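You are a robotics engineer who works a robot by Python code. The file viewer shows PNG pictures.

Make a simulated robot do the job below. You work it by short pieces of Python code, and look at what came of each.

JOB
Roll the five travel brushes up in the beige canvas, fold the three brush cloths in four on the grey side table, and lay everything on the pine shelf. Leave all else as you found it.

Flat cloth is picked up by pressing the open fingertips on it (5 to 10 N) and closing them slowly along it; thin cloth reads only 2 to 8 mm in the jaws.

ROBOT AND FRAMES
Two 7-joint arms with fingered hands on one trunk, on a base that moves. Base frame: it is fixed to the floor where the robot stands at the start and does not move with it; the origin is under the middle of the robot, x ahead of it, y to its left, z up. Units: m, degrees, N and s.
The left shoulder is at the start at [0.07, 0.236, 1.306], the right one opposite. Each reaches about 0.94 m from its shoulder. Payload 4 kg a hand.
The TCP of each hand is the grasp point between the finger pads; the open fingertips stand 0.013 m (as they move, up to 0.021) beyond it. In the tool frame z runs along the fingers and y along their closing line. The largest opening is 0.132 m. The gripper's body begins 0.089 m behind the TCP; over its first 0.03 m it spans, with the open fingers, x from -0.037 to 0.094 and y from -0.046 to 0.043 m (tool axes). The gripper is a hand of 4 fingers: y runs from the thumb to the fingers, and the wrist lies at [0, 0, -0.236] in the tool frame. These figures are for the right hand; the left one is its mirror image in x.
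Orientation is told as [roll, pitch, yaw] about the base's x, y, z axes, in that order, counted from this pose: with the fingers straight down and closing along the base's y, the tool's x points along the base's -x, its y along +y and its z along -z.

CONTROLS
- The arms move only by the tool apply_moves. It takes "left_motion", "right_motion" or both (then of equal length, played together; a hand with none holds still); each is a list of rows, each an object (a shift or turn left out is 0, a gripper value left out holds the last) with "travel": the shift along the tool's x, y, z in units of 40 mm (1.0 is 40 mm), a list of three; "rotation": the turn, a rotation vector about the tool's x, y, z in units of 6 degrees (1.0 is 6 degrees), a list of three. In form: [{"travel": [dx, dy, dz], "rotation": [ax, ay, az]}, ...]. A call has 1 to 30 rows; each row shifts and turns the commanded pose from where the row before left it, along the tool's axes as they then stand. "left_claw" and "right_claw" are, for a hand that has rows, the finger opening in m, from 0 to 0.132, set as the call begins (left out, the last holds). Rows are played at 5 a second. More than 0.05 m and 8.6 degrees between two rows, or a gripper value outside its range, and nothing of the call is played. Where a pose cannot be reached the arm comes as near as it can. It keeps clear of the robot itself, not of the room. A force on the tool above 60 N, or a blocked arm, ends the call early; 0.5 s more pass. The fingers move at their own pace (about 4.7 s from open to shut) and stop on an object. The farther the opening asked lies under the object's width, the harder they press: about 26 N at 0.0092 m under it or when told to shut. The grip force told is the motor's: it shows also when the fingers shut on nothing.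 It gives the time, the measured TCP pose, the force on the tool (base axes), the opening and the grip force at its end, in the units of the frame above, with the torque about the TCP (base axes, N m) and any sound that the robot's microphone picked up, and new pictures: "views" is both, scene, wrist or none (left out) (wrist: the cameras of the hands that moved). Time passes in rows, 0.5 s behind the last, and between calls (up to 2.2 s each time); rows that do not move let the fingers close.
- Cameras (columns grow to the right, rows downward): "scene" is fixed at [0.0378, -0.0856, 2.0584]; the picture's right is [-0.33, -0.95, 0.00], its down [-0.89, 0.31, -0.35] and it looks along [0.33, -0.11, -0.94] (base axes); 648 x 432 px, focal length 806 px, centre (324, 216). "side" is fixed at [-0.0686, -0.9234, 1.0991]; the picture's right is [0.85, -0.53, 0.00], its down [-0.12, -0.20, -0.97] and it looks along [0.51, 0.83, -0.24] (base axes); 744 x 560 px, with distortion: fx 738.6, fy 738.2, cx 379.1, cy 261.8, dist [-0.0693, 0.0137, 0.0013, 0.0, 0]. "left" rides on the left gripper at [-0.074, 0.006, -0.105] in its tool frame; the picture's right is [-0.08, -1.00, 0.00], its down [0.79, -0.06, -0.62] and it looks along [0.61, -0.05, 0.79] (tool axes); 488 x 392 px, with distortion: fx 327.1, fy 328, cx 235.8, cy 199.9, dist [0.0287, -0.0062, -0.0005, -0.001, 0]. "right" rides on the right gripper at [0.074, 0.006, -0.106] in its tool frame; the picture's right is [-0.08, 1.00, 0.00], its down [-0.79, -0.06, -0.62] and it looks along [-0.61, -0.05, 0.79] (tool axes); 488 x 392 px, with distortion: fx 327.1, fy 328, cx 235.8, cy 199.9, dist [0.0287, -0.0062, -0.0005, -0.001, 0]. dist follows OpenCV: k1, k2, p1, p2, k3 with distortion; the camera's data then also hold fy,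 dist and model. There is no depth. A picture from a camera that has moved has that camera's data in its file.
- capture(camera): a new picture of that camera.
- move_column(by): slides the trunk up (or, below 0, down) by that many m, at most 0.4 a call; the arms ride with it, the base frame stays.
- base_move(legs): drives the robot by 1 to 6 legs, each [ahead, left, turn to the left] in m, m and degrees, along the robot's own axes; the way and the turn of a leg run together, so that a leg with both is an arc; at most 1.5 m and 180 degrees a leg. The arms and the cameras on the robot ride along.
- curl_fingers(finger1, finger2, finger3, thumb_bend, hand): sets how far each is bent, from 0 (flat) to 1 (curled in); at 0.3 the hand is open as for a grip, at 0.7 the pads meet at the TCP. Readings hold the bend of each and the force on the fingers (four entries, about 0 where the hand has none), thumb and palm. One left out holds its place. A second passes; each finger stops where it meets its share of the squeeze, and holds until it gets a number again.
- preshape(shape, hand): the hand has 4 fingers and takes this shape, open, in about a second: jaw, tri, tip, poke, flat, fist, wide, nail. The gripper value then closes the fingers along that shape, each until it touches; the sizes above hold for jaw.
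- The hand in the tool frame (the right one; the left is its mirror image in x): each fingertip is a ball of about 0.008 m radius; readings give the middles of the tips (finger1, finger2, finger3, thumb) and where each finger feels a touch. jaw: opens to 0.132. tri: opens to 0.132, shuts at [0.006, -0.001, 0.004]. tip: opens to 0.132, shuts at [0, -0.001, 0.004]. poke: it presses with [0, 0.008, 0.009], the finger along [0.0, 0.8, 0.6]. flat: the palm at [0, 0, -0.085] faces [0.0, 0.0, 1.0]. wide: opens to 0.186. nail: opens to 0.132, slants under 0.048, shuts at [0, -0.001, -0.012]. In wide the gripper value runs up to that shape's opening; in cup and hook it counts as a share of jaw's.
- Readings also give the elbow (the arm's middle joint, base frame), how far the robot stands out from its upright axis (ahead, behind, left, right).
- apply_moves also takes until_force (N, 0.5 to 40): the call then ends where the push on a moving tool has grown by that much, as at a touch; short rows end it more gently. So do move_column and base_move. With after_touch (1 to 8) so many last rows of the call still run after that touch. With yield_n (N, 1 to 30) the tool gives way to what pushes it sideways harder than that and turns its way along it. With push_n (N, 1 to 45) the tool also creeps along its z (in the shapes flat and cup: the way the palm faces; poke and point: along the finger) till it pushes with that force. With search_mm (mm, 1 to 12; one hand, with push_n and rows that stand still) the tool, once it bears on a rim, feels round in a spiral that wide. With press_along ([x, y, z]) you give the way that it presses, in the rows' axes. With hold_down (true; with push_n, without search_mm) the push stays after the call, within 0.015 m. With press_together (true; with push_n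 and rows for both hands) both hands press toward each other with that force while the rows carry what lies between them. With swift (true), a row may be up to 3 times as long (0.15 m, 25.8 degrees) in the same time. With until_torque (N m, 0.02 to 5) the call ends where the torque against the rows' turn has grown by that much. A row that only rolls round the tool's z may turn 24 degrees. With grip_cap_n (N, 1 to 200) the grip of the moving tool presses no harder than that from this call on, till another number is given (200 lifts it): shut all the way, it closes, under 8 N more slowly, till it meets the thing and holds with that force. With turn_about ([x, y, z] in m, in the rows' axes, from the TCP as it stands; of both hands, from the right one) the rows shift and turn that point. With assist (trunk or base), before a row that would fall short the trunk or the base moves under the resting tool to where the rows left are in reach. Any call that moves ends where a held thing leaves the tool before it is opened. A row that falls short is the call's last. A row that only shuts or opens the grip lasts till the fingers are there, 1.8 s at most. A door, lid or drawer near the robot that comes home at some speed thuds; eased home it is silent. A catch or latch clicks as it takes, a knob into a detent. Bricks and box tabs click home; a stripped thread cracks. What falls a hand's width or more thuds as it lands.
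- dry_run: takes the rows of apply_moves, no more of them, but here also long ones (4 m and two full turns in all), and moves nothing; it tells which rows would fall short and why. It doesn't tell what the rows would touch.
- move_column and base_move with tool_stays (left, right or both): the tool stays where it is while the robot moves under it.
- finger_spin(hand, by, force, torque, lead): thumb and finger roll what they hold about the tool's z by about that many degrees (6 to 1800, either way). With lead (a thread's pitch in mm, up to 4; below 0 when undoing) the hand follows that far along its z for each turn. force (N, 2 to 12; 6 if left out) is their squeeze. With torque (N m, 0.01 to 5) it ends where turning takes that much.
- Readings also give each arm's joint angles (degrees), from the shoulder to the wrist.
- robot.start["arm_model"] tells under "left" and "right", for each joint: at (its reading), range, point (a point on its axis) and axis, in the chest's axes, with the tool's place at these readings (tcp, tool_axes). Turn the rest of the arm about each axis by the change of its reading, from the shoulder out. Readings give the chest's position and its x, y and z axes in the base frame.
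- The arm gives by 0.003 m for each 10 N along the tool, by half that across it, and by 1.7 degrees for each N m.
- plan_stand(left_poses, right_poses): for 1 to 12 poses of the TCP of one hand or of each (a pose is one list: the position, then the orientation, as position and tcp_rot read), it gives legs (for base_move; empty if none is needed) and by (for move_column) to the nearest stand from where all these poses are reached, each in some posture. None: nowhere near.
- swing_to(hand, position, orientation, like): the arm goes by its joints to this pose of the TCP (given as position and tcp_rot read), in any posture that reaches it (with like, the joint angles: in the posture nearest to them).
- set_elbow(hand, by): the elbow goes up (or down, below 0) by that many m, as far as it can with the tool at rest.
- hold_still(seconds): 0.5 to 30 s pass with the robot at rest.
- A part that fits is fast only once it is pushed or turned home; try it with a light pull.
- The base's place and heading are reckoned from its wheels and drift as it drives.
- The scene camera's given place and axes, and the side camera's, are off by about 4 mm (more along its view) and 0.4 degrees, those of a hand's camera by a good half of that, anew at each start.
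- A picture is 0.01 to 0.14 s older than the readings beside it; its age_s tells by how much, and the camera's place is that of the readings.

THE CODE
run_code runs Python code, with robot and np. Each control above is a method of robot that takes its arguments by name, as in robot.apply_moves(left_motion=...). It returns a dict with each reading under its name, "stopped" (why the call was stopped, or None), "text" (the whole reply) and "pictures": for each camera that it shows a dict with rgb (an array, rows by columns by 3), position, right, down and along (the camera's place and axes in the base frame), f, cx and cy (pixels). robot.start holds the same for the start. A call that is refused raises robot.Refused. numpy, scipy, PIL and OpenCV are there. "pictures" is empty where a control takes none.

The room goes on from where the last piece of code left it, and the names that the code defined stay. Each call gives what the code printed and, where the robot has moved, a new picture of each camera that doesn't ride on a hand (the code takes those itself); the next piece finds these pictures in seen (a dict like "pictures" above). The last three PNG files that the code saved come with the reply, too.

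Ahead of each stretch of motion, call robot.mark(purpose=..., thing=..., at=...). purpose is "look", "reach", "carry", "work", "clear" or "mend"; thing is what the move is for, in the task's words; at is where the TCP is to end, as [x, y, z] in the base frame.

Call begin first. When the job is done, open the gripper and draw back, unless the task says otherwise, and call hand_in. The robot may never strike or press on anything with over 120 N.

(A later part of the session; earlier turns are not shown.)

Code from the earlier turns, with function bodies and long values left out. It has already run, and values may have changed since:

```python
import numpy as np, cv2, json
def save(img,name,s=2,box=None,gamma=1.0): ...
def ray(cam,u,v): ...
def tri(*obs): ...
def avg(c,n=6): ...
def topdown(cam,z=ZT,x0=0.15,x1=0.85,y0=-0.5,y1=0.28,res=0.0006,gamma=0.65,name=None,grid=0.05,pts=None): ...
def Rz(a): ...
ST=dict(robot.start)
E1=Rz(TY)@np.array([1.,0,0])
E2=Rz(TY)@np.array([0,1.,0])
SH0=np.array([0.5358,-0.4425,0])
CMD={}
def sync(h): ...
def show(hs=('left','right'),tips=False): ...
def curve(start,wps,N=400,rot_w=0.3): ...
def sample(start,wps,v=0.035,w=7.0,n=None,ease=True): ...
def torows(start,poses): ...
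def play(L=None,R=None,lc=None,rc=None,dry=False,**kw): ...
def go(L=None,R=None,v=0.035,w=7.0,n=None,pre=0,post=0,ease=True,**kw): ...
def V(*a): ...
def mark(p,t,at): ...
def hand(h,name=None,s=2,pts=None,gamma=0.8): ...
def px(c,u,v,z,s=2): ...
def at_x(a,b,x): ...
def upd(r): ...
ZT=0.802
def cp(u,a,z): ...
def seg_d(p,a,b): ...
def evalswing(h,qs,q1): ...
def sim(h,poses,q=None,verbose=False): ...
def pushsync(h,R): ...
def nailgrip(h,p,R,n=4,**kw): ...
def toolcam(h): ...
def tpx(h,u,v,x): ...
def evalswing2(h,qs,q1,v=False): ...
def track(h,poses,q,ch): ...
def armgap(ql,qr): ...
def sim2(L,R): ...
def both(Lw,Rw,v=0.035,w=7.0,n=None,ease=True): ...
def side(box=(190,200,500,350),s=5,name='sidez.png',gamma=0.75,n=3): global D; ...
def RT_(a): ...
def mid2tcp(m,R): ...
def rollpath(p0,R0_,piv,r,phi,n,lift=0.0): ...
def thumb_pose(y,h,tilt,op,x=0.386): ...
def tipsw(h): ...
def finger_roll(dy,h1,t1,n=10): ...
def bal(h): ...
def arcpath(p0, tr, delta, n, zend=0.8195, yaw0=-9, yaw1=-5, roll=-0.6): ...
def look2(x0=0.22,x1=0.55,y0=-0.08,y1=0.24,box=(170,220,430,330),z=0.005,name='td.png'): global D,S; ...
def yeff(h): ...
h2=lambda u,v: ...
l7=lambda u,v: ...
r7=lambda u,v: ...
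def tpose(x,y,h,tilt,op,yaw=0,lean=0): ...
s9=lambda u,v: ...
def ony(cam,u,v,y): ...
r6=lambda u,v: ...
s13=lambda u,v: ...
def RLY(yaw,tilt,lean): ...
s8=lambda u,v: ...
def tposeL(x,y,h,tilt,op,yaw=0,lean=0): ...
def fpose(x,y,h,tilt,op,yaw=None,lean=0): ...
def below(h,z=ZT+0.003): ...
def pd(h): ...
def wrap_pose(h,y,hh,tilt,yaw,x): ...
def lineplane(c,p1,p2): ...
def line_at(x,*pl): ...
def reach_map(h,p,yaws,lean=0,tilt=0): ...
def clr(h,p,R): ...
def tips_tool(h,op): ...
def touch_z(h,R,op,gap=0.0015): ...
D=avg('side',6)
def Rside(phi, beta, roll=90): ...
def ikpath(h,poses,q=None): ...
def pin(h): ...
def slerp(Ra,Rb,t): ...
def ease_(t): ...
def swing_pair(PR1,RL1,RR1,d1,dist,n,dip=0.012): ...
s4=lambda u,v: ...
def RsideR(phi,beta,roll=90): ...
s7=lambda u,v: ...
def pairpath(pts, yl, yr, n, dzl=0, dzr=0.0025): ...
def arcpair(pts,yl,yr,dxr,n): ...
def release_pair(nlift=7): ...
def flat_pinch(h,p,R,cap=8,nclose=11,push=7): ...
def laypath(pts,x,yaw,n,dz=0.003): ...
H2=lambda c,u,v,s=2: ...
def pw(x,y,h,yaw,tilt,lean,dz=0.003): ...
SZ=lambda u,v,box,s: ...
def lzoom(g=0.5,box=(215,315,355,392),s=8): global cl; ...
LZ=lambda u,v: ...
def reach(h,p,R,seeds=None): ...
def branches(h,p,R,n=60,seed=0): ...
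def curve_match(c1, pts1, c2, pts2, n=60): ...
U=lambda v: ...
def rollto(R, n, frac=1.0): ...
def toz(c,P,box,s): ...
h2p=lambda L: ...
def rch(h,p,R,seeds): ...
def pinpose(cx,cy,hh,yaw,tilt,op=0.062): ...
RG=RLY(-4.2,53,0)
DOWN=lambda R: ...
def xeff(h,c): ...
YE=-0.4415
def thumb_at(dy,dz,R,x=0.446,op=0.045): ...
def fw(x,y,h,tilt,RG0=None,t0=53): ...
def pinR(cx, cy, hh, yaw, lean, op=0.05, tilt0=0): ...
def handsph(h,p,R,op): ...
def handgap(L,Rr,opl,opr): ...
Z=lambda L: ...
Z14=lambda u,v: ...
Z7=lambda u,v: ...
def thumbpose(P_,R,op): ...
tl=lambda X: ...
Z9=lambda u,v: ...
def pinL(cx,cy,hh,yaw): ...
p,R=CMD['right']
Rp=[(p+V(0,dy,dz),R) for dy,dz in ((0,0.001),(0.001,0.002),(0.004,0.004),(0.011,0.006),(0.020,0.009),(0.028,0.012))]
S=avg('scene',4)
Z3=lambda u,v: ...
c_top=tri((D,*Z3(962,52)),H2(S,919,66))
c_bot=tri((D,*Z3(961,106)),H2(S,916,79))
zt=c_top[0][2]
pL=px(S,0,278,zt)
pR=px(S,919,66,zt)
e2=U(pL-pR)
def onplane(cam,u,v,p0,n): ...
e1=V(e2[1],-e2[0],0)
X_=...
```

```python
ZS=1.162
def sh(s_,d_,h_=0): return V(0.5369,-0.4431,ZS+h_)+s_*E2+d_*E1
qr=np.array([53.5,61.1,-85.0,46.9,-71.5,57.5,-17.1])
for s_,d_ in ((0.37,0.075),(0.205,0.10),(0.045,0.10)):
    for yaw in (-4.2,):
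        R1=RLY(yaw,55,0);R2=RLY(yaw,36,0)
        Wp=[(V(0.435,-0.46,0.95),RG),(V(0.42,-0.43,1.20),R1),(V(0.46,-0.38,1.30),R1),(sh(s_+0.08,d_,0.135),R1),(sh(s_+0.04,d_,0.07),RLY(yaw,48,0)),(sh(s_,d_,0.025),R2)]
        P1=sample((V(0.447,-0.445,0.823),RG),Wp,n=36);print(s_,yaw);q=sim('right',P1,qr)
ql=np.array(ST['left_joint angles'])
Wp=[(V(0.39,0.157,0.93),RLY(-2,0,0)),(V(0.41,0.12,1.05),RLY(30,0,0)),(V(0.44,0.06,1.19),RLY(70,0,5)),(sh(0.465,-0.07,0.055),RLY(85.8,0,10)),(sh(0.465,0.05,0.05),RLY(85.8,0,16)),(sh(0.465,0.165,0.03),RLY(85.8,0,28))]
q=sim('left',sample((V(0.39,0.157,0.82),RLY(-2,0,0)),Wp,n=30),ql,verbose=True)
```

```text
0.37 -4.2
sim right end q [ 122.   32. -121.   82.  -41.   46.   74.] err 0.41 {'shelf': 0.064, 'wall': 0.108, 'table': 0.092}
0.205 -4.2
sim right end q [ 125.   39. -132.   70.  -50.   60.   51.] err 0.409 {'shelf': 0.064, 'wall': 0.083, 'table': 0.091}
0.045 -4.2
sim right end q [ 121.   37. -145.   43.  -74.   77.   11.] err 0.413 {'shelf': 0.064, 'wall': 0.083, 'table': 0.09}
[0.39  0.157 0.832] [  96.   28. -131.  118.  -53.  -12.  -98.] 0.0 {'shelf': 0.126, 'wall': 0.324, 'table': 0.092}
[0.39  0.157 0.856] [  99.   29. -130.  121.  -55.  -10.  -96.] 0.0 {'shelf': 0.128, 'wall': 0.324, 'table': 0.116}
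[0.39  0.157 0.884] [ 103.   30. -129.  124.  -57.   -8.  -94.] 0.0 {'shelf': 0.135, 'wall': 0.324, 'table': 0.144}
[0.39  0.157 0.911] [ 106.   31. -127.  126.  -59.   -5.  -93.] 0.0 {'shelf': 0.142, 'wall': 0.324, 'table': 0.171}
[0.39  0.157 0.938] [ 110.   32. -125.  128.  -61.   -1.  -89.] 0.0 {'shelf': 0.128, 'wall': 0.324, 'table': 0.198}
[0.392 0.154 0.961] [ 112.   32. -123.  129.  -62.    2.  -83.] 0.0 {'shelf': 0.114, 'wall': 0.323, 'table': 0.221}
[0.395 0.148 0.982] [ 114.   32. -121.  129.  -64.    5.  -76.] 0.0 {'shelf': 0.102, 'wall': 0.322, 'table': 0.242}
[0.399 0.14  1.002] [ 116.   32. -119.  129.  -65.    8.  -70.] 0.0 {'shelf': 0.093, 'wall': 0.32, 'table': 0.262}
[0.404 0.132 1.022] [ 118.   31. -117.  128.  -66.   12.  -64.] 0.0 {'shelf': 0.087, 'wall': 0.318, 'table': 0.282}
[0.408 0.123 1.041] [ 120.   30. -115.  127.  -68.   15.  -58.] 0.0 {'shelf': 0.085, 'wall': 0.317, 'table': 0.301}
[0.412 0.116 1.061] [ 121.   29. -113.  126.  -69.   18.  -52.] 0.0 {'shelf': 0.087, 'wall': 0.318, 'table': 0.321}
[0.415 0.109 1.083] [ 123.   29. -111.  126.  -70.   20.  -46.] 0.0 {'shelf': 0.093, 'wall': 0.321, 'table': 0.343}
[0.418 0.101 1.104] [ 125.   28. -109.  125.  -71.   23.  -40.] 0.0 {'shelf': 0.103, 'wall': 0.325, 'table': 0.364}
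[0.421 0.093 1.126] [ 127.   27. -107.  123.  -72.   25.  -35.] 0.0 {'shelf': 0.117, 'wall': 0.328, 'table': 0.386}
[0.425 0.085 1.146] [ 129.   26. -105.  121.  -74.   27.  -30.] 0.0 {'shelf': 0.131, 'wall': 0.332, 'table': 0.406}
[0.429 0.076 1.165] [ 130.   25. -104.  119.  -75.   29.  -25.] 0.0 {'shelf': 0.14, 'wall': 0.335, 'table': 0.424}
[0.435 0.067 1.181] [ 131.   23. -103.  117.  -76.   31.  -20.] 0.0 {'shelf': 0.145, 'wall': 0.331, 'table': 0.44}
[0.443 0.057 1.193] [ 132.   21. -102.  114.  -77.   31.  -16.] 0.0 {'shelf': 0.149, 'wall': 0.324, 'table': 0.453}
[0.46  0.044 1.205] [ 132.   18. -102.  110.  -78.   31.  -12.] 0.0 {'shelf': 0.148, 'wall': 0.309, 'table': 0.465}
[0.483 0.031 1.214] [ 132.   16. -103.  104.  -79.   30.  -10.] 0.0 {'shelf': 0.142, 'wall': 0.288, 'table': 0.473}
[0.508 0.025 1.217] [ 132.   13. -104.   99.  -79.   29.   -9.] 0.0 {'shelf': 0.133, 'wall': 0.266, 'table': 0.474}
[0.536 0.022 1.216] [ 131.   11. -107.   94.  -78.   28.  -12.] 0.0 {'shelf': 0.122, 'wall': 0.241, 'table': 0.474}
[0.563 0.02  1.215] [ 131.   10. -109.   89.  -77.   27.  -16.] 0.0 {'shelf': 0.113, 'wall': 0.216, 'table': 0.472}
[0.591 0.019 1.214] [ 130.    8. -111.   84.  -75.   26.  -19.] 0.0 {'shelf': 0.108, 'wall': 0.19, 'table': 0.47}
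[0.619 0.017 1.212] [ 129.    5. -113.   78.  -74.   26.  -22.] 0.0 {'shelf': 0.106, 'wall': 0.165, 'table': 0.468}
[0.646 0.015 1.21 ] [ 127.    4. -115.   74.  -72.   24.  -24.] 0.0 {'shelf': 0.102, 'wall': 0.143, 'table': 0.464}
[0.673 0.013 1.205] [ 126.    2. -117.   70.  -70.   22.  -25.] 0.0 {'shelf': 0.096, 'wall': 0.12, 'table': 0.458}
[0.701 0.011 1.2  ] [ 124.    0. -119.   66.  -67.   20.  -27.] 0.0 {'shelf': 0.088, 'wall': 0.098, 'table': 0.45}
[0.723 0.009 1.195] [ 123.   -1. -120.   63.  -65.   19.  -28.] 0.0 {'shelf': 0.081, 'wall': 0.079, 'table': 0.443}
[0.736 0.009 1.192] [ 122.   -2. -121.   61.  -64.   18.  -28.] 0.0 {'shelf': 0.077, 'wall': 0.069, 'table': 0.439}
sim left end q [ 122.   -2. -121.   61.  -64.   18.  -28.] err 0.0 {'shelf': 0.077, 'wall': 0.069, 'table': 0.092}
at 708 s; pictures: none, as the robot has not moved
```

```python
s_,d_=0.205,0.10
R1=RLY(-4.2,55,0);R2=RLY(-4.2,36,0)
Wp=[(V(0.435,-0.46,0.95),RG),(V(0.42,-0.43,1.20),R1),(V(0.46,-0.38,1.30),R1),(sh(s_+0.08,d_,0.135),R1),(sh(s_+0.04,d_,0.07),RLY(-4.2,48,0)),(sh(s_,d_,0.025),R2)]
q=sim('right',sample((V(0.447,-0.445,0.823),RG),Wp,n=24),qr,verbose=True)
print()
for s_,d0 in ((0.41,0.03),(0.245,0.05),(0.085,0.05)):
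    R1=RLY(-94.2,55,0);R2=RLY(-94.2,40,0)
    Wp=[(V(0.435,-0.46,0.95),RG),(V(0.44,-0.42,1.15),RLY(-25,55,0)),(V(0.49,-0.36,1.29),RLY(-55,55,0)),(sh(s_,d0+0.08,0.135),R1),(sh(s_,d0+0.04,0.07),RLY(-94.2,50,0)),(sh(s_,d0,0.025),R2)]
    q=sim('right',sample((V(0.447,-0.445,0.823),RG),Wp,n=24),qr,verbose=(s_==0.245))
```

```text
[ 0.445 -0.448  0.841] [ 58.  61. -92.  44. -73.  62. -19.] 0.0 {'shelf': 0.168, 'wall': 0.253, 'table': 0.096}
[ 0.442 -0.454  0.876] [ 60.  66. -88.  51. -76.  59. -18.] 0.0 {'shelf': 0.174, 'wall': 0.258, 'table': 0.127}
[ 0.438 -0.459  0.917] [ 63.  71. -86.  58. -79.  56. -16.] 0.0 {'shelf': 0.172, 'wall': 0.264, 'table': 0.163}
[ 0.434 -0.46   0.958] [ 67.  75. -85.  64. -82.  55. -13.] 0.0 {'shelf': 0.146, 'wall': 0.271, 'table': 0.2}
[ 0.431 -0.459  0.999] [ 81.  79. -96.  70. -82.  57.  -9.] 0.0 {'shelf': 0.125, 'wall': 0.279, 'table': 0.237}
[ 0.428 -0.455  1.04 ] [ 103.   81. -116.   75.  -82.   59.   -5.] 0.0 {'shelf': 0.11, 'wall': 0.286, 'table': 0.274}
[ 0.425 -0.451  1.081] [ 132.   81. -142.   79.  -82.   62.   -1.] 0.0 {'shelf': 0.104, 'wall': 0.294, 'table': 0.311}
[ 0.422 -0.445  1.122] [ 141.   82. -145.   82.  -82.   62.    5.] 0.161 {'shelf': 0.093, 'wall': 0.289, 'table': 0.338}
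[ 0.421 -0.438  1.163] [ 146.   82. -145.   85.  -82.   63.   10.] 0.308 {'shelf': 0.086, 'wall': 0.282, 'table': 0.369}
[ 0.42  -0.429  1.203] [ 152.   82. -145.   87.  -82.   64.   16.] 0.404 {'shelf': 0.095, 'wall': 0.278, 'table': 0.405}
[ 0.427 -0.418  1.243] [ 158.   80. -145.   88.  -82.   65.   22.] 0.394 {'shelf': 0.118, 'wall': 0.275, 'table': 0.445}
[ 0.44  -0.402  1.278] [ 161.   77. -145.   88.  -82.   67.   26.] 0.284 {'shelf': 0.148, 'wall': 0.274, 'table': 0.464}
[ 0.462 -0.377  1.3  ] [ 159.   70. -145.   86.  -82.   72.   26.] 0.063 {'shelf': 0.166, 'wall': 0.263, 'table': 0.464}
[ 0.49  -0.346  1.3  ] [ 152.   67. -139.   86.  -74.   71.   34.] 0.0 {'shelf': 0.158, 'wall': 0.237, 'table': 0.464}
[ 0.517 -0.316  1.3  ] [ 145.   66. -131.   86.  -66.   69.   43.] 0.0 {'shelf': 0.153, 'wall': 0.212, 'table': 0.464}
[ 0.546 -0.285  1.3  ] [ 138.   63. -125.   85.  -59.   67.   51.] 0.0 {'shelf': 0.151, 'wall': 0.186, 'table': 0.464}
[ 0.574 -0.255  1.299] [ 132.   59. -120.   83.  -54.   66.   56.] 0.0 {'shelf': 0.151, 'wall': 0.16, 'table': 0.464}
[ 0.602 -0.225  1.299] [ 127.   54. -117.   79.  -50.   65.   59.] 0.0 {'shelf': 0.15, 'wall': 0.134, 'table': 0.464}
[ 0.63  -0.195  1.299] [ 124.   49. -114.   75.  -47.   64.   62.] 0.0 {'shelf': 0.15, 'wall': 0.108, 'table': 0.464}
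[ 0.657 -0.166  1.296] [ 121.   43. -113.   69.  -46.   64.   63.] 0.0 {'shelf': 0.148, 'wall': 0.083, 'table': 0.464}
[ 0.656 -0.187  1.261] [ 121.   43. -118.   70.  -46.   63.   60.] 0.0 {'shelf': 0.119, 'wall': 0.083, 'table': 0.464}
[ 0.654 -0.21   1.227] [ 122.   43. -123.   70.  -47.   62.   56.] 0.0 {'shelf': 0.09, 'wall': 0.083, 'table': 0.452}
[ 0.653 -0.233  1.2  ] [ 124.   41. -129.   70.  -49.   61.   52.] 0.0 {'shelf': 0.073, 'wall': 0.083, 'table': 0.435}
[ 0.652 -0.246  1.187] [ 125.   39. -132.   70.  -50.   60.   51.] 0.0 {'shelf': 0.064, 'wall': 0.083, 'table': 0.426}
sim right end q [ 125.   39. -132.   70.  -50.   60.   51.] err 0.404 {'shelf': 0.064, 'wall': 0.083, 'table': 0.096}

sim right end q [115.  22. -94. 105. -82. -12. 170.] err 0.346 {'shelf': 0.067, 'wall': 0.163, 'table': 0.098}
[ 0.445 -0.449  0.841] [ 58.  61. -92.  44. -73.  62. -19.] 0.0 {'shelf': 0.168, 'wall': 0.253, 'table': 0.096}
[ 0.44  -0.455  0.874] [ 59.  66. -88.  51. -76.  59. -18.] 0.0 {'shelf': 0.175, 'wall': 0.259, 'table': 0.126}
[ 0.436 -0.459  0.914] [ 62.  71. -86.  58. -79.  56. -15.] 0.0 {'shelf': 0.175, 'wall': 0.266, 'table': 0.161}
[ 0.435 -0.46   0.954] [ 65.  75. -83.  63. -82.  55. -12.] 0.0 {'shelf': 0.148, 'wall': 0.272, 'table': 0.197}
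[ 0.435 -0.457  0.994] [ 65.  83. -78.  75. -76.  54.   1.] 0.0 {'shelf': 0.128, 'wall': 0.29, 'table': 0.231}
[ 0.436 -0.451  1.034] [ 66.  89. -76.  84. -69.  54.  13.] 0.0 {'shelf': 0.112, 'wall': 0.296, 'table': 0.266}
[ 0.437 -0.441  1.073] [ 69.  94. -75.  92. -64.  53.  25.] 0.0 {'shelf': 0.103, 'wall': 0.302, 'table': 0.3}
[ 0.438 -0.431  1.112] [ 73.  99. -74.  99. -60.  52.  36.] 0.0 {'shelf': 0.101, 'wall': 0.308, 'table': 0.334}
[ 0.44 -0.42  1.15] [ 78. 102. -72. 105. -58.  50.  46.] 0.0 {'shelf': 0.107, 'wall': 0.313, 'table': 0.369}
[ 0.445 -0.409  1.189] [ 82. 105. -71. 111. -55.  45.  59.] 0.0 {'shelf': 0.122, 'wall': 0.319, 'table': 0.405}
[ 0.454 -0.398  1.226] [ 86. 106. -67. 115. -56.  40.  70.] 0.0 {'shelf': 0.14, 'wall': 0.319, 'table': 0.441}
[ 0.467 -0.384  1.262] [ 89. 104. -62. 119. -58.  34.  82.] 0.0 {'shelf': 0.161, 'wall': 0.316, 'table': 0.464}
[ 0.485 -0.366  1.288] [ 92. 100. -58. 123. -60.  26.  94.] 0.0 {'shelf': 0.176, 'wall': 0.308, 'table': 0.464}
[ 0.51  -0.342  1.292] [ 92.  95. -56. 127. -63.  14. 105.] 0.0 {'shelf': 0.171, 'wall': 0.292, 'table': 0.464}
[ 0.542 -0.316  1.293] [ 93.  86. -56. 127. -67.   4. 114.] 0.0 {'shelf': 0.162, 'wall': 0.267, 'table': 0.464}
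[ 0.574 -0.292  1.295] [ 95.  77. -58. 125. -72.  -5. 121.] 0.0 {'shelf': 0.154, 'wall': 0.24, 'table': 0.463}
[ 0.606 -0.268  1.295] [ 97.  68. -60. 122. -76. -14. 128.] 0.0 {'shelf': 0.149, 'wall': 0.212, 'table': 0.463}
[ 0.638 -0.244  1.296] [ 99.  58. -64. 117. -80. -21. 134.] 0.0 {'shelf': 0.147, 'wall': 0.184, 'table': 0.463}
[ 0.671 -0.22   1.297] [105.  50. -74. 110. -82. -27. 143.] 0.0 {'shelf': 0.148, 'wall': 0.155, 'table': 0.464}
[ 0.683 -0.208  1.294] [115.  43. -88. 107. -82. -27. 155.] 0.0 {'shelf': 0.146, 'wall': 0.144, 'table': 0.464}
[ 0.662 -0.206  1.259] [115.  44. -90. 112. -82. -26. 159.] 0.0 {'shelf': 0.115, 'wall': 0.162, 'table': 0.464}
[ 0.64  -0.205  1.226] [115.  45. -93. 116. -82. -25. 164.] 0.0 {'shelf': 0.086, 'wall': 0.18, 'table': 0.448}
[ 0.617 -0.203  1.2  ] [116.  45. -97. 118. -82. -20. 166.] 0.0 {'shelf': 0.069, 'wall': 0.195, 'table': 0.43}
[ 0.605 -0.202  1.187] [117.  45. -98. 119. -82. -17. 167.] 0.0 {'shelf': 0.061, 'wall': 0.204, 'table': 0.421}
sim right end q [117.  45. -98. 119. -82. -17. 167.] err 0.0 {'shelf': 0.061, 'wall': 0.144, 'table': 0.096}
sim right end q [104.  70. -81. 118. -82. -17. 139.] err 0.0 {'shelf': 0.061, 'wall': 0.147, 'table': 0.095}
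at 708 s; pictures: none, as the robot has not moved
```

```python
Rv=RLY(-1.5,0,0)
a=(V(0.453,-0.264,0.852),Rv);b=(V(0.453,-0.264,0.8245),Rv)
P1=sample(CMD['right'],[(V(0.452,-0.226,0.866),slerp(CMD['right'][1],Rv,0.5)),a,b],n=10)
sim2([CMD['left']]*len(P1),P1);r=play(R=P1,dry=True)
if 'every row is in reach' in r['text']:
    mark('reach','folded red cloth',b[0])
    play(R=P1);show(['right']);print(tipsw('right'))
    cR=hand('right','right.png',pts=below('right'),gamma=0.6)
    S=avg('scene',3);topdown(S,ZT+0.006,0.2,0.68,-0.5,-0.1,0.0005,name='top.png',grid=0.025)
```

```text
gap 0.101 shelf 0.044 table 0.084 err 0.0 [ 108.   31. -126.  127.  -60.   -2.  -92.] [ 101.   40. -140.  108.  -46.   -4.   64.]
every row is in reach
right fingertips at the last pose, as now bent (base frame): [[0.432, -0.243, 0.818], [0.455, -0.244, 0.818], [0.478, -0.245, 0.818], [0.453, -0.29, 0.82]]
t 711.4 stopped None chest z 1.3047
right [0.454, -0.2655, 0.8226] [-0.3, -0.2, -1.7] F [0.2, 0.0, -0.1] open 0.0282 grip 0.0 ff [0.0, 0.0, 0.1, 0.1, 0.0, 0.0] q [90.2, 46.5, -123.0, 107.4, -58.4, -9.7, 60.0] cmd-meas [-1.   1.5  1.9] {'shelf': 0.041, 'wall': 0.273, 'table': 0.085}
[[ 0.4318 -0.2438  0.0152]
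 [ 0.4541 -0.2434  0.0151]
 [ 0.4774 -0.2444  0.0153]
 [ 0.453  -0.2898  0.0172]]
at 711 s; pictures: scene, side, right.png, top.png
```

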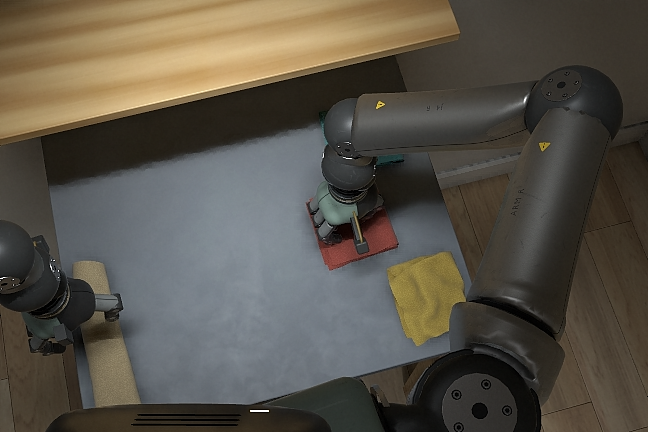

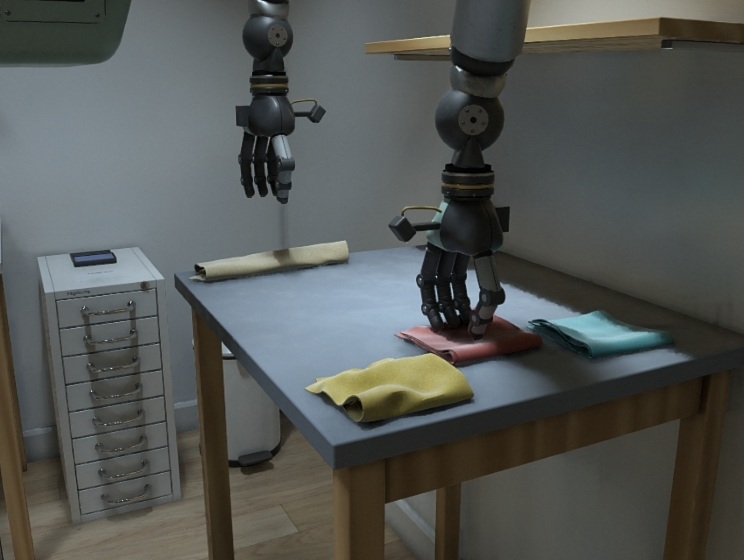

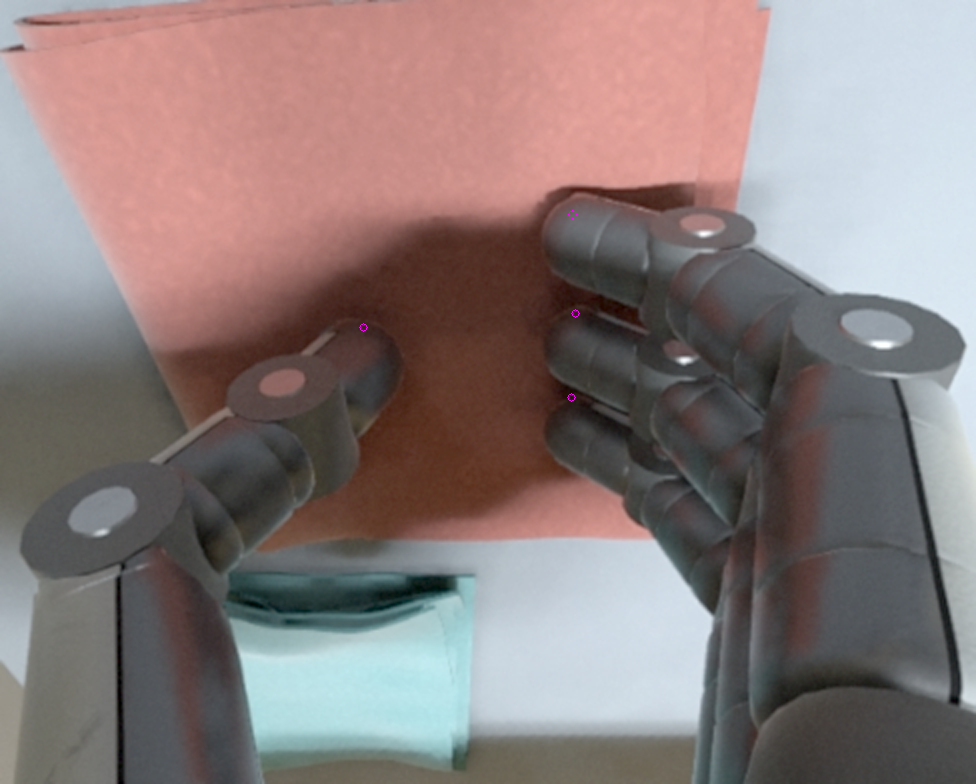

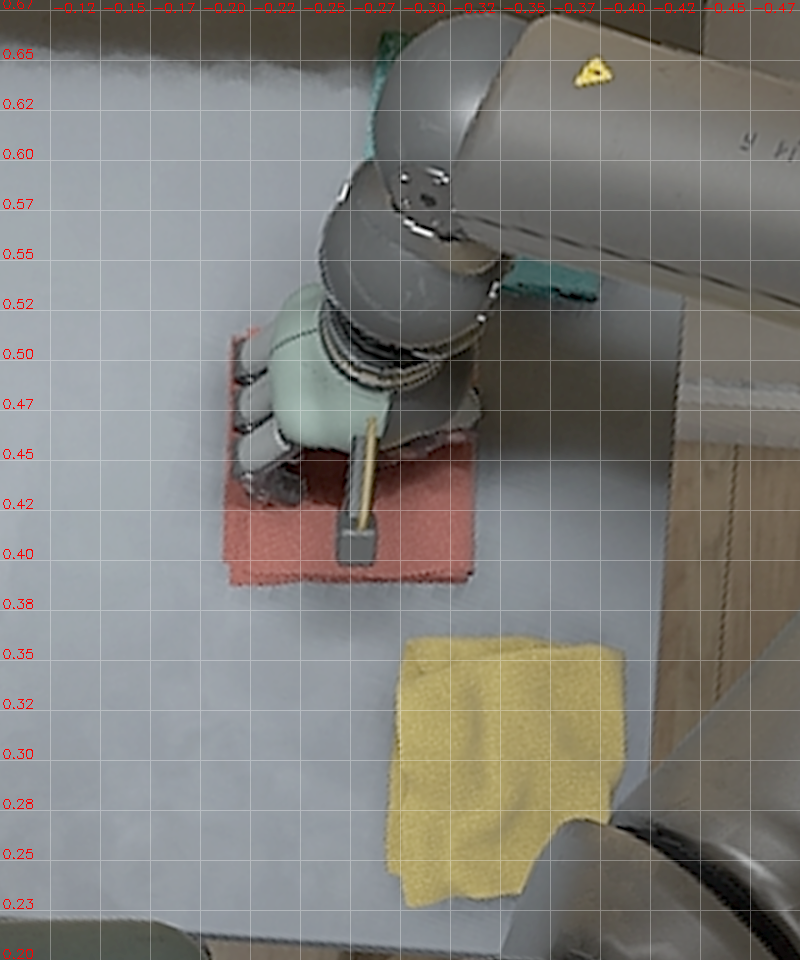

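```python
b=CMD['right'];Rb=RLY(-1.5,2.2,0)
pre=[(b[0]+V(0,0,-0.0015*k),slerp(b[1],Rb,k/2)) for k in (1,2)];pre+=[pre[-1]]*2
c=(pre[-1][0]+V(-0.005,-0.1275,0),RLY(-3.5,2.2,0))
P1=pre+sample(pre[-1],[c],n=11)
sim('right',P1);r=play(R=P1,dry=True)
if 'every row is in reach' in r['text']:
    mark('work','folded red cloth',c[0])
    play(R=P1,push_n=3.5);show(['right'],False);print(tipsw('right'))
    pushsync('right',c[1])
    cR=hand('right','right.png',gamma=0.6)
    side((380,230,700,450),4,gamma=0.6)
```

```text
sim right end q [  93.   63. -127.  101.  -54.   -3.   40.] err 0.0 {'shelf': 0.039, 'wall': 0.27, 'table': 0.081}
every row is in reach
right fingertips at the last pose, as now bent (base frame): [[0.427, -0.37, 0.815], [0.45, -0.371, 0.815], [0.473, -0.373, 0.815], [0.447, -0.417, 0.816]]
t 714.8 stopped None chest z 1.3047
right [0.4498, -0.393, 0.819] [2.2, -0.1, -3.5] F [0.1, 1.6, 5.4] open 0.0282 grip 0.0 ff [0.1, 0.0, 0.1, 0.0, 0.0, 0.0] q [90.9, 63.3, -124.2, 101.1, -55.4, -4.2, 39.3] cmd-meas [0. 0. 0.] {'shelf': 0.043, 'wall': 0.274, 'table': 0.082}
[[ 0.4282 -0.3704  0.0126]
 [ 0.4504 -0.372   0.0127]
 [ 0.4738 -0.3724  0.0126]
 [ 0.448  -0.4171  0.0126]]
at 715 s; pictures: scene, side, right.png, sidez.png
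```

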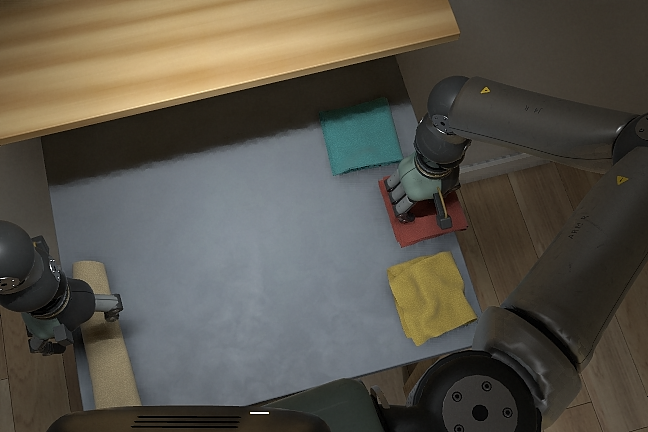

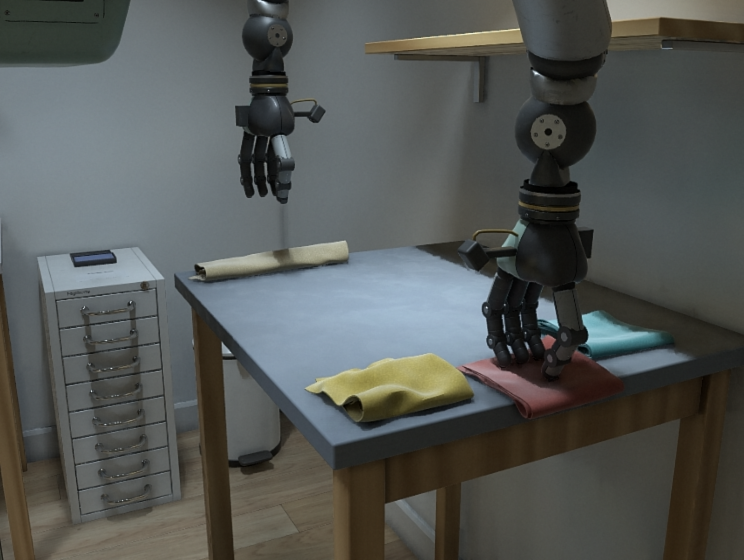

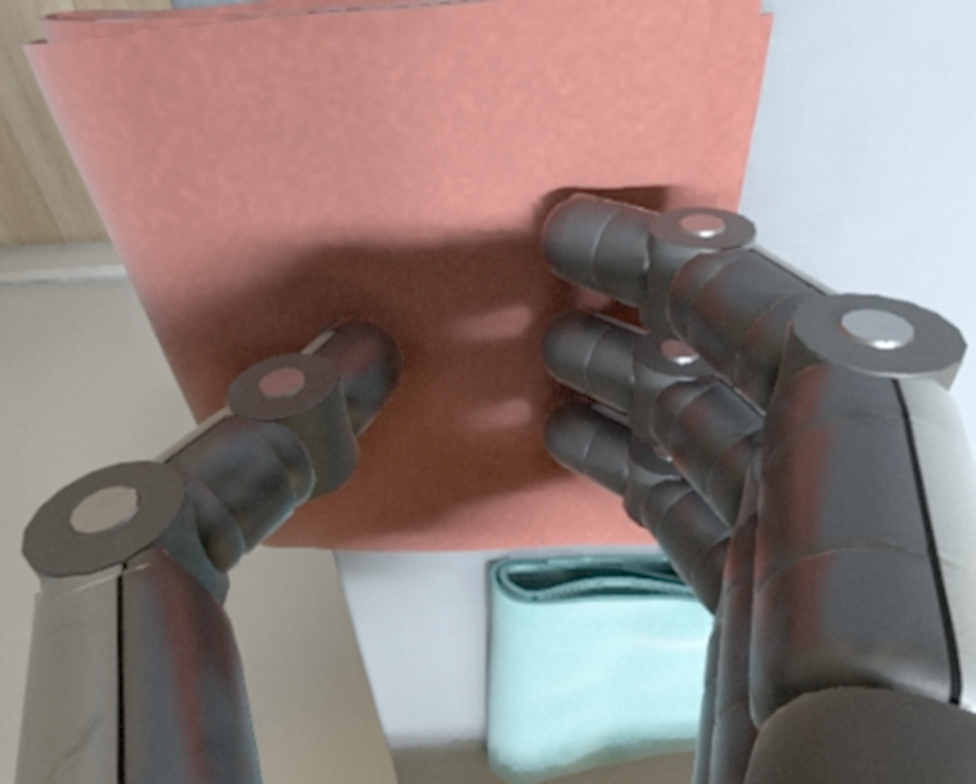

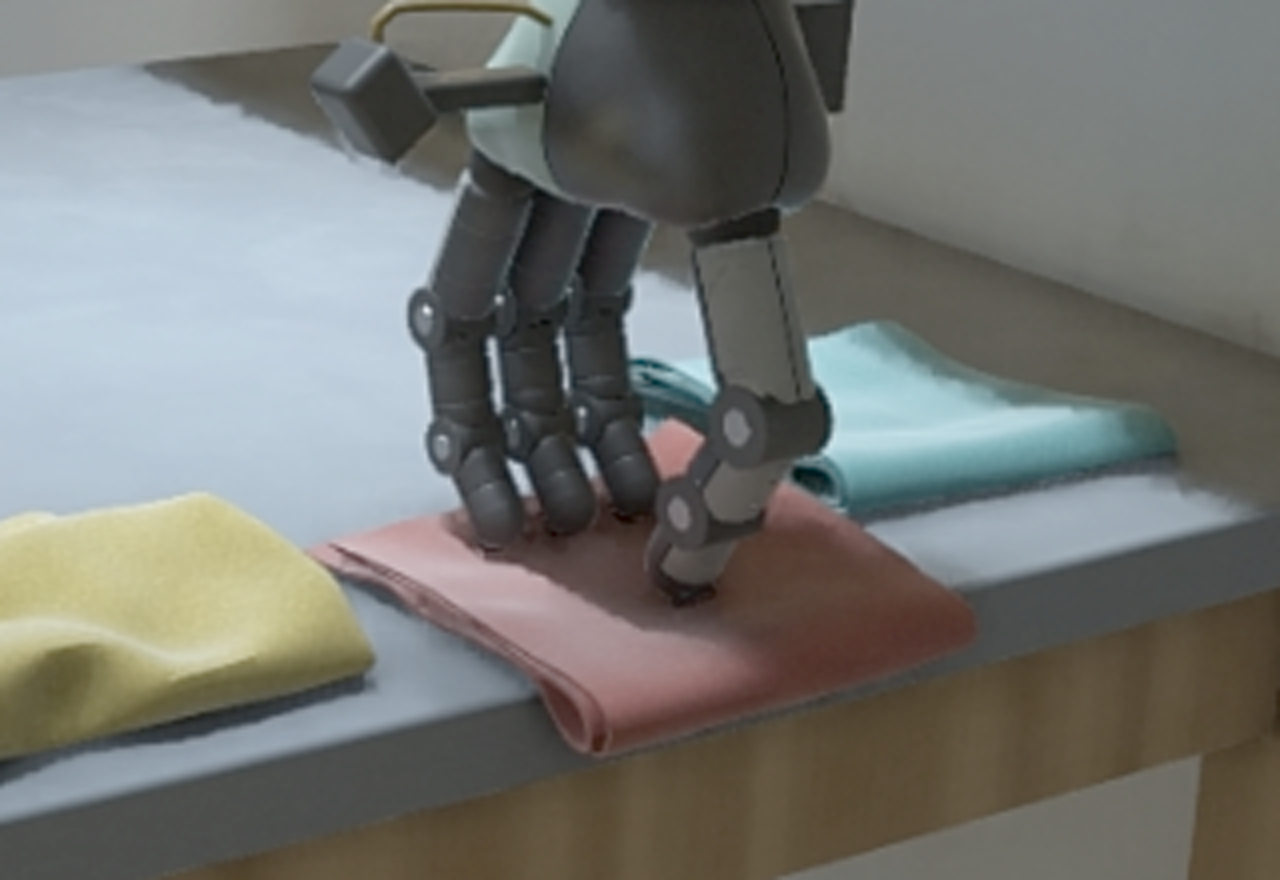

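```python
cL=avg('left',5);topdown(cL,ZT+0.014,0.22,0.56,0.06,0.26,0.0004,name='top.png',grid=0.02,gamma=0.8)
S=avg('scene',5);topdown(S,ZT+0.014,0.22,0.56,0.06,0.26,0.0004,name='top2.png',grid=0.02,gamma=0.8)
side((180,225,370,295),7,gamma=0.7,n=8)
```

```text
at 715 s; pictures: top.png, top2.png, sidez.png
```

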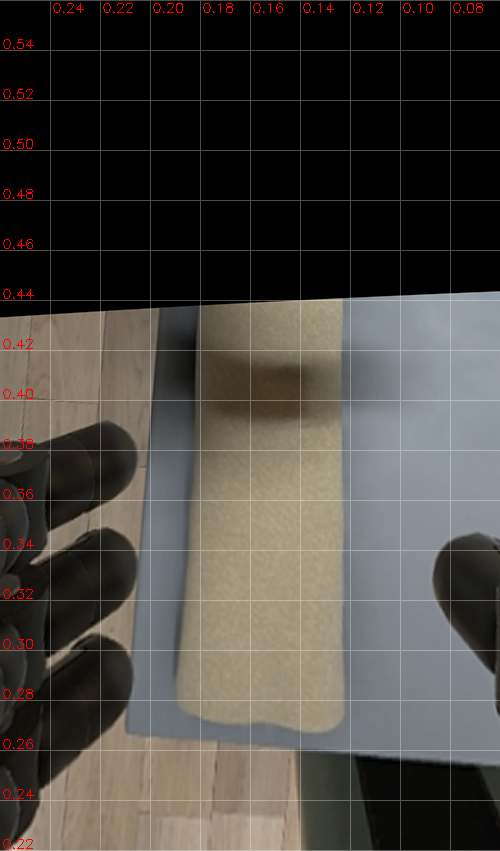

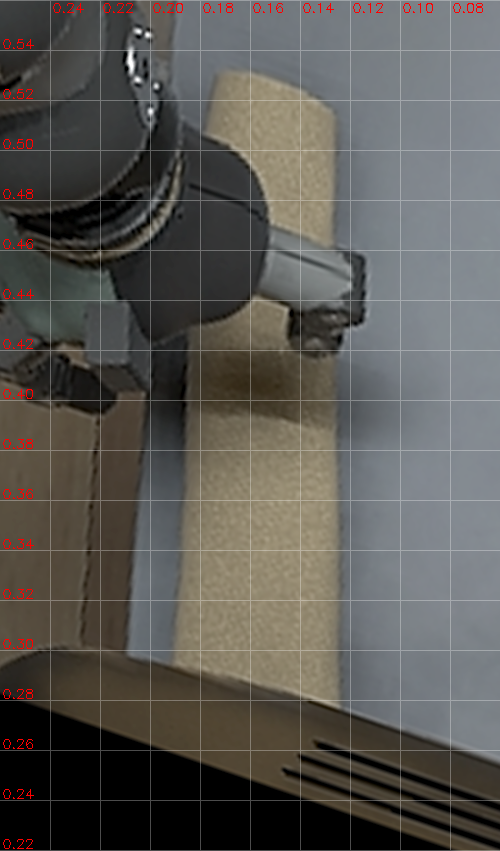

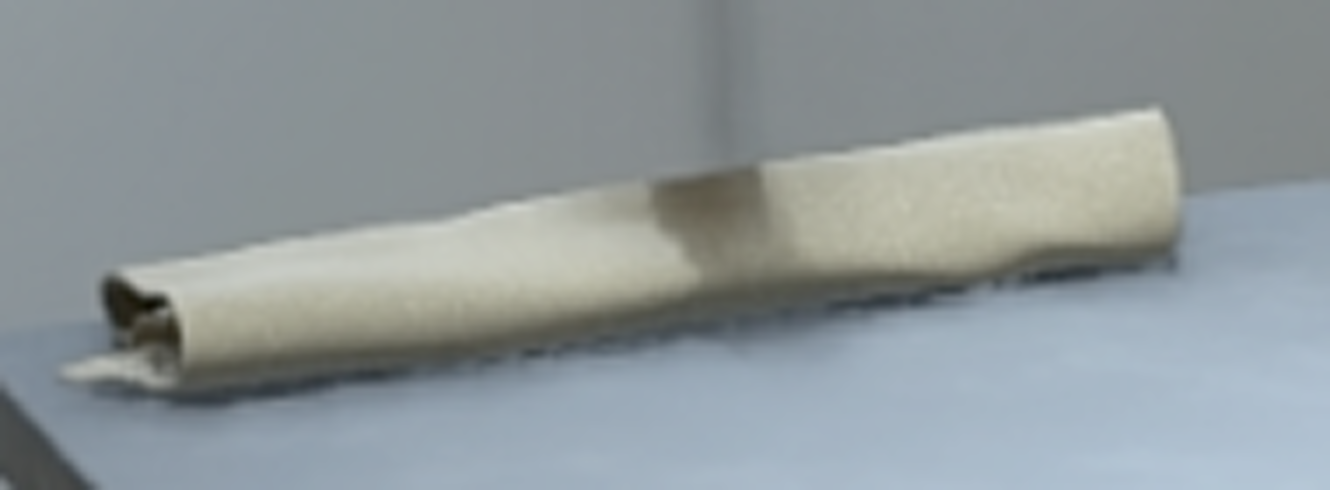

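```python
RLr=RLY(-1.5,0,0);gl=(V(0.394,0.1525,0.8205),RLr)
Lp=sample(CMD['left'],[(V(0.394,0.1525,0.87),RLr),gl],n=13)
p0,Rr=CMD['right']
Rp=sample(CMD['right'],[(p0+V(0,-0.004,0.025),slerp(Rr,RG,0.12)),(V(0.444,-0.445,0.858),slerp(Rr,RG,0.55)),(V(0.441,-0.485,0.835),slerp(Rr,RG,0.92)),thumb_at(-0.050,-0.030,RG,x=0.444,op=0.05)],n=13)
for y in Rp:
    t=y[0]+y[1]@V(0,-0.0345,0.004);f=y[0]+y[1]@V(0,0.033,0.005);print((t-[0,YE,ZT])[1:].round(3),(f-[0,YE,ZT])[1:].round(3))
sim2(Lp,Rp);r=play(Lp,Rp,dry=True)
```

```text
[0.014 0.021] [0.081 0.025]
[0.011 0.033] [0.078 0.042]
[0.005 0.036] [0.071 0.05 ]
[-0.003  0.037] [0.061 0.056]
[-0.014  0.037] [0.049 0.062]
[-0.025  0.037] [0.036 0.066]
[-0.034  0.034] [0.024 0.069]
[-0.044  0.03 ] [0.011 0.069]
[-0.055  0.022] [-0.003  0.066]
[-0.062  0.013] [-0.014  0.06 ]
[-0.062 -0.001] [-0.018  0.05 ]
[-0.054 -0.02 ] [-0.012  0.032]
[-0.05 -0.03] [-0.008  0.023]
gap 0.351 shelf 0.041 table 0.081 err 0.0 [  94.   27. -131.  116.  -52.  -12.  -99.] [  63.   60. -118.   46.  -29.   75.   13.]
every row is in reach
left fingertips at the last pose, as now bent (base frame): [[0.415, 0.191, 0.812], [0.392, 0.19, 0.813], [0.369, 0.192, 0.813], [0.39, 0.111, 0.814]]
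right fingertips at the last pose, as now bent (base frame): [[0.422, -0.455, 0.814], [0.445, -0.458, 0.813], [0.468, -0.459, 0.814], [0.443, -0.485, 0.778]]
at 715 s; pictures: scene, side
```

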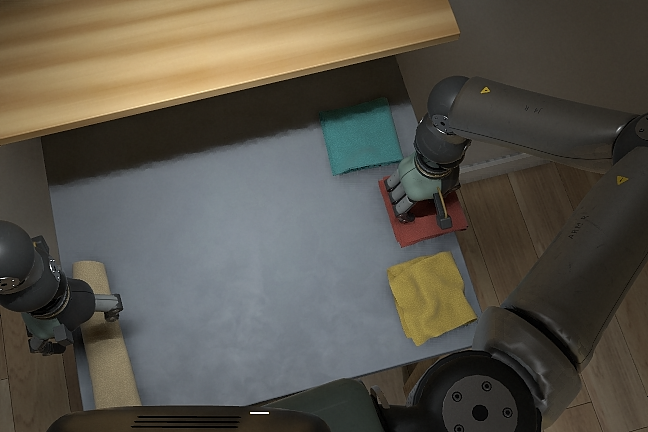

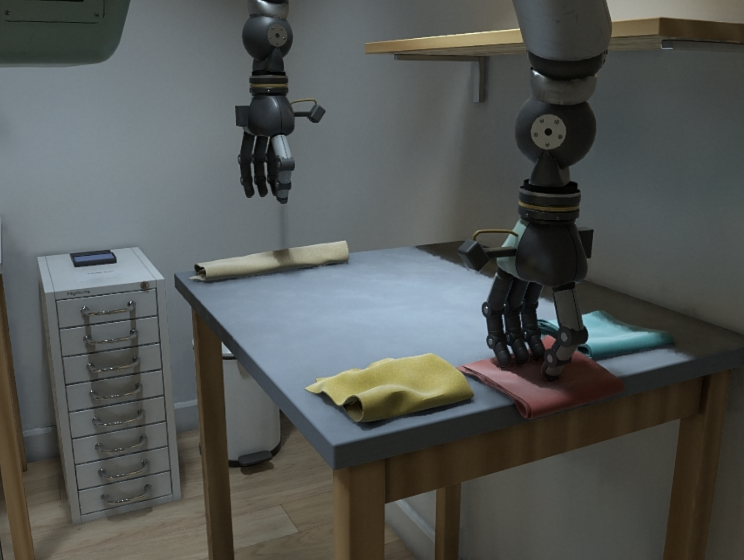

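```python
gl=(V(0.395,0.1525,0.8235),RLr)
st0=(p0+V(0,0,0.009),Rr)
Rp=[st0]+sample(st0,[(p0+V(0,-0.006,0.027),slerp(Rr,RG,0.12)),(V(0.444,-0.445,0.858),slerp(Rr,RG,0.55)),(V(0.441,-0.485,0.835),slerp(Rr,RG,0.92)),thumb_at(-0.052,-0.028,RG,x=0.444,op=0.05)],n=12)
Lp=sample(CMD['left'],[(V(0.395,0.1525,0.87),RLr),gl],n=13)
mark('reach','canvas roll',gl[0])
play(Lp,Rp,lc=0.073,rc=0.05);show(tips=False);print(tipsw('left'))
cL=hand('left','left.png',gamma=0.8);cR=hand('right','right.png',gamma=0.6)
side((180,150,400,300),6,gamma=0.7,n=3)
```

```text
t 718.8 stopped None chest z 1.3055
left [0.3923, 0.1519, 0.8204] [-0.4, 0.2, -1.5] F [-0.2, 0.6, -0.6] open 0.0726 grip 0.1 ff [0.0, 0.1, 0.0, 0.0, 0.1, 0.0] q [89.4, 31.5, -124.7, 116.3, -57.7, -15.1, -100.9] cmd-meas [2.7 0.6 3.1] {'shelf': 0.123, 'wall': 0.324, 'table': 0.081}
right [0.4442, -0.4759, 0.8008] [53.3, 0.1, -4.2] F [-0.2, 0.0, -0.1] open 0.0507 grip 0.1 ff [0.0, 0.1, 0.0, 0.1, 0.0, 0.1] q [62.1, 60.6, -116.1, 45.8, -33.6, 74.2, 8.8] cmd-meas [1.1 0.3 3.1] {'shelf': 0.197, 'wall': 0.276, 'table': 0.094}
[[0.4165 0.1953 0.0123]
 [0.3935 0.196  0.0132]
 [0.3707 0.1961 0.0127]
 [0.3917 0.1062 0.0136]]
at 719 s; pictures: scene, side, left.png, right.png, sidez.png
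```

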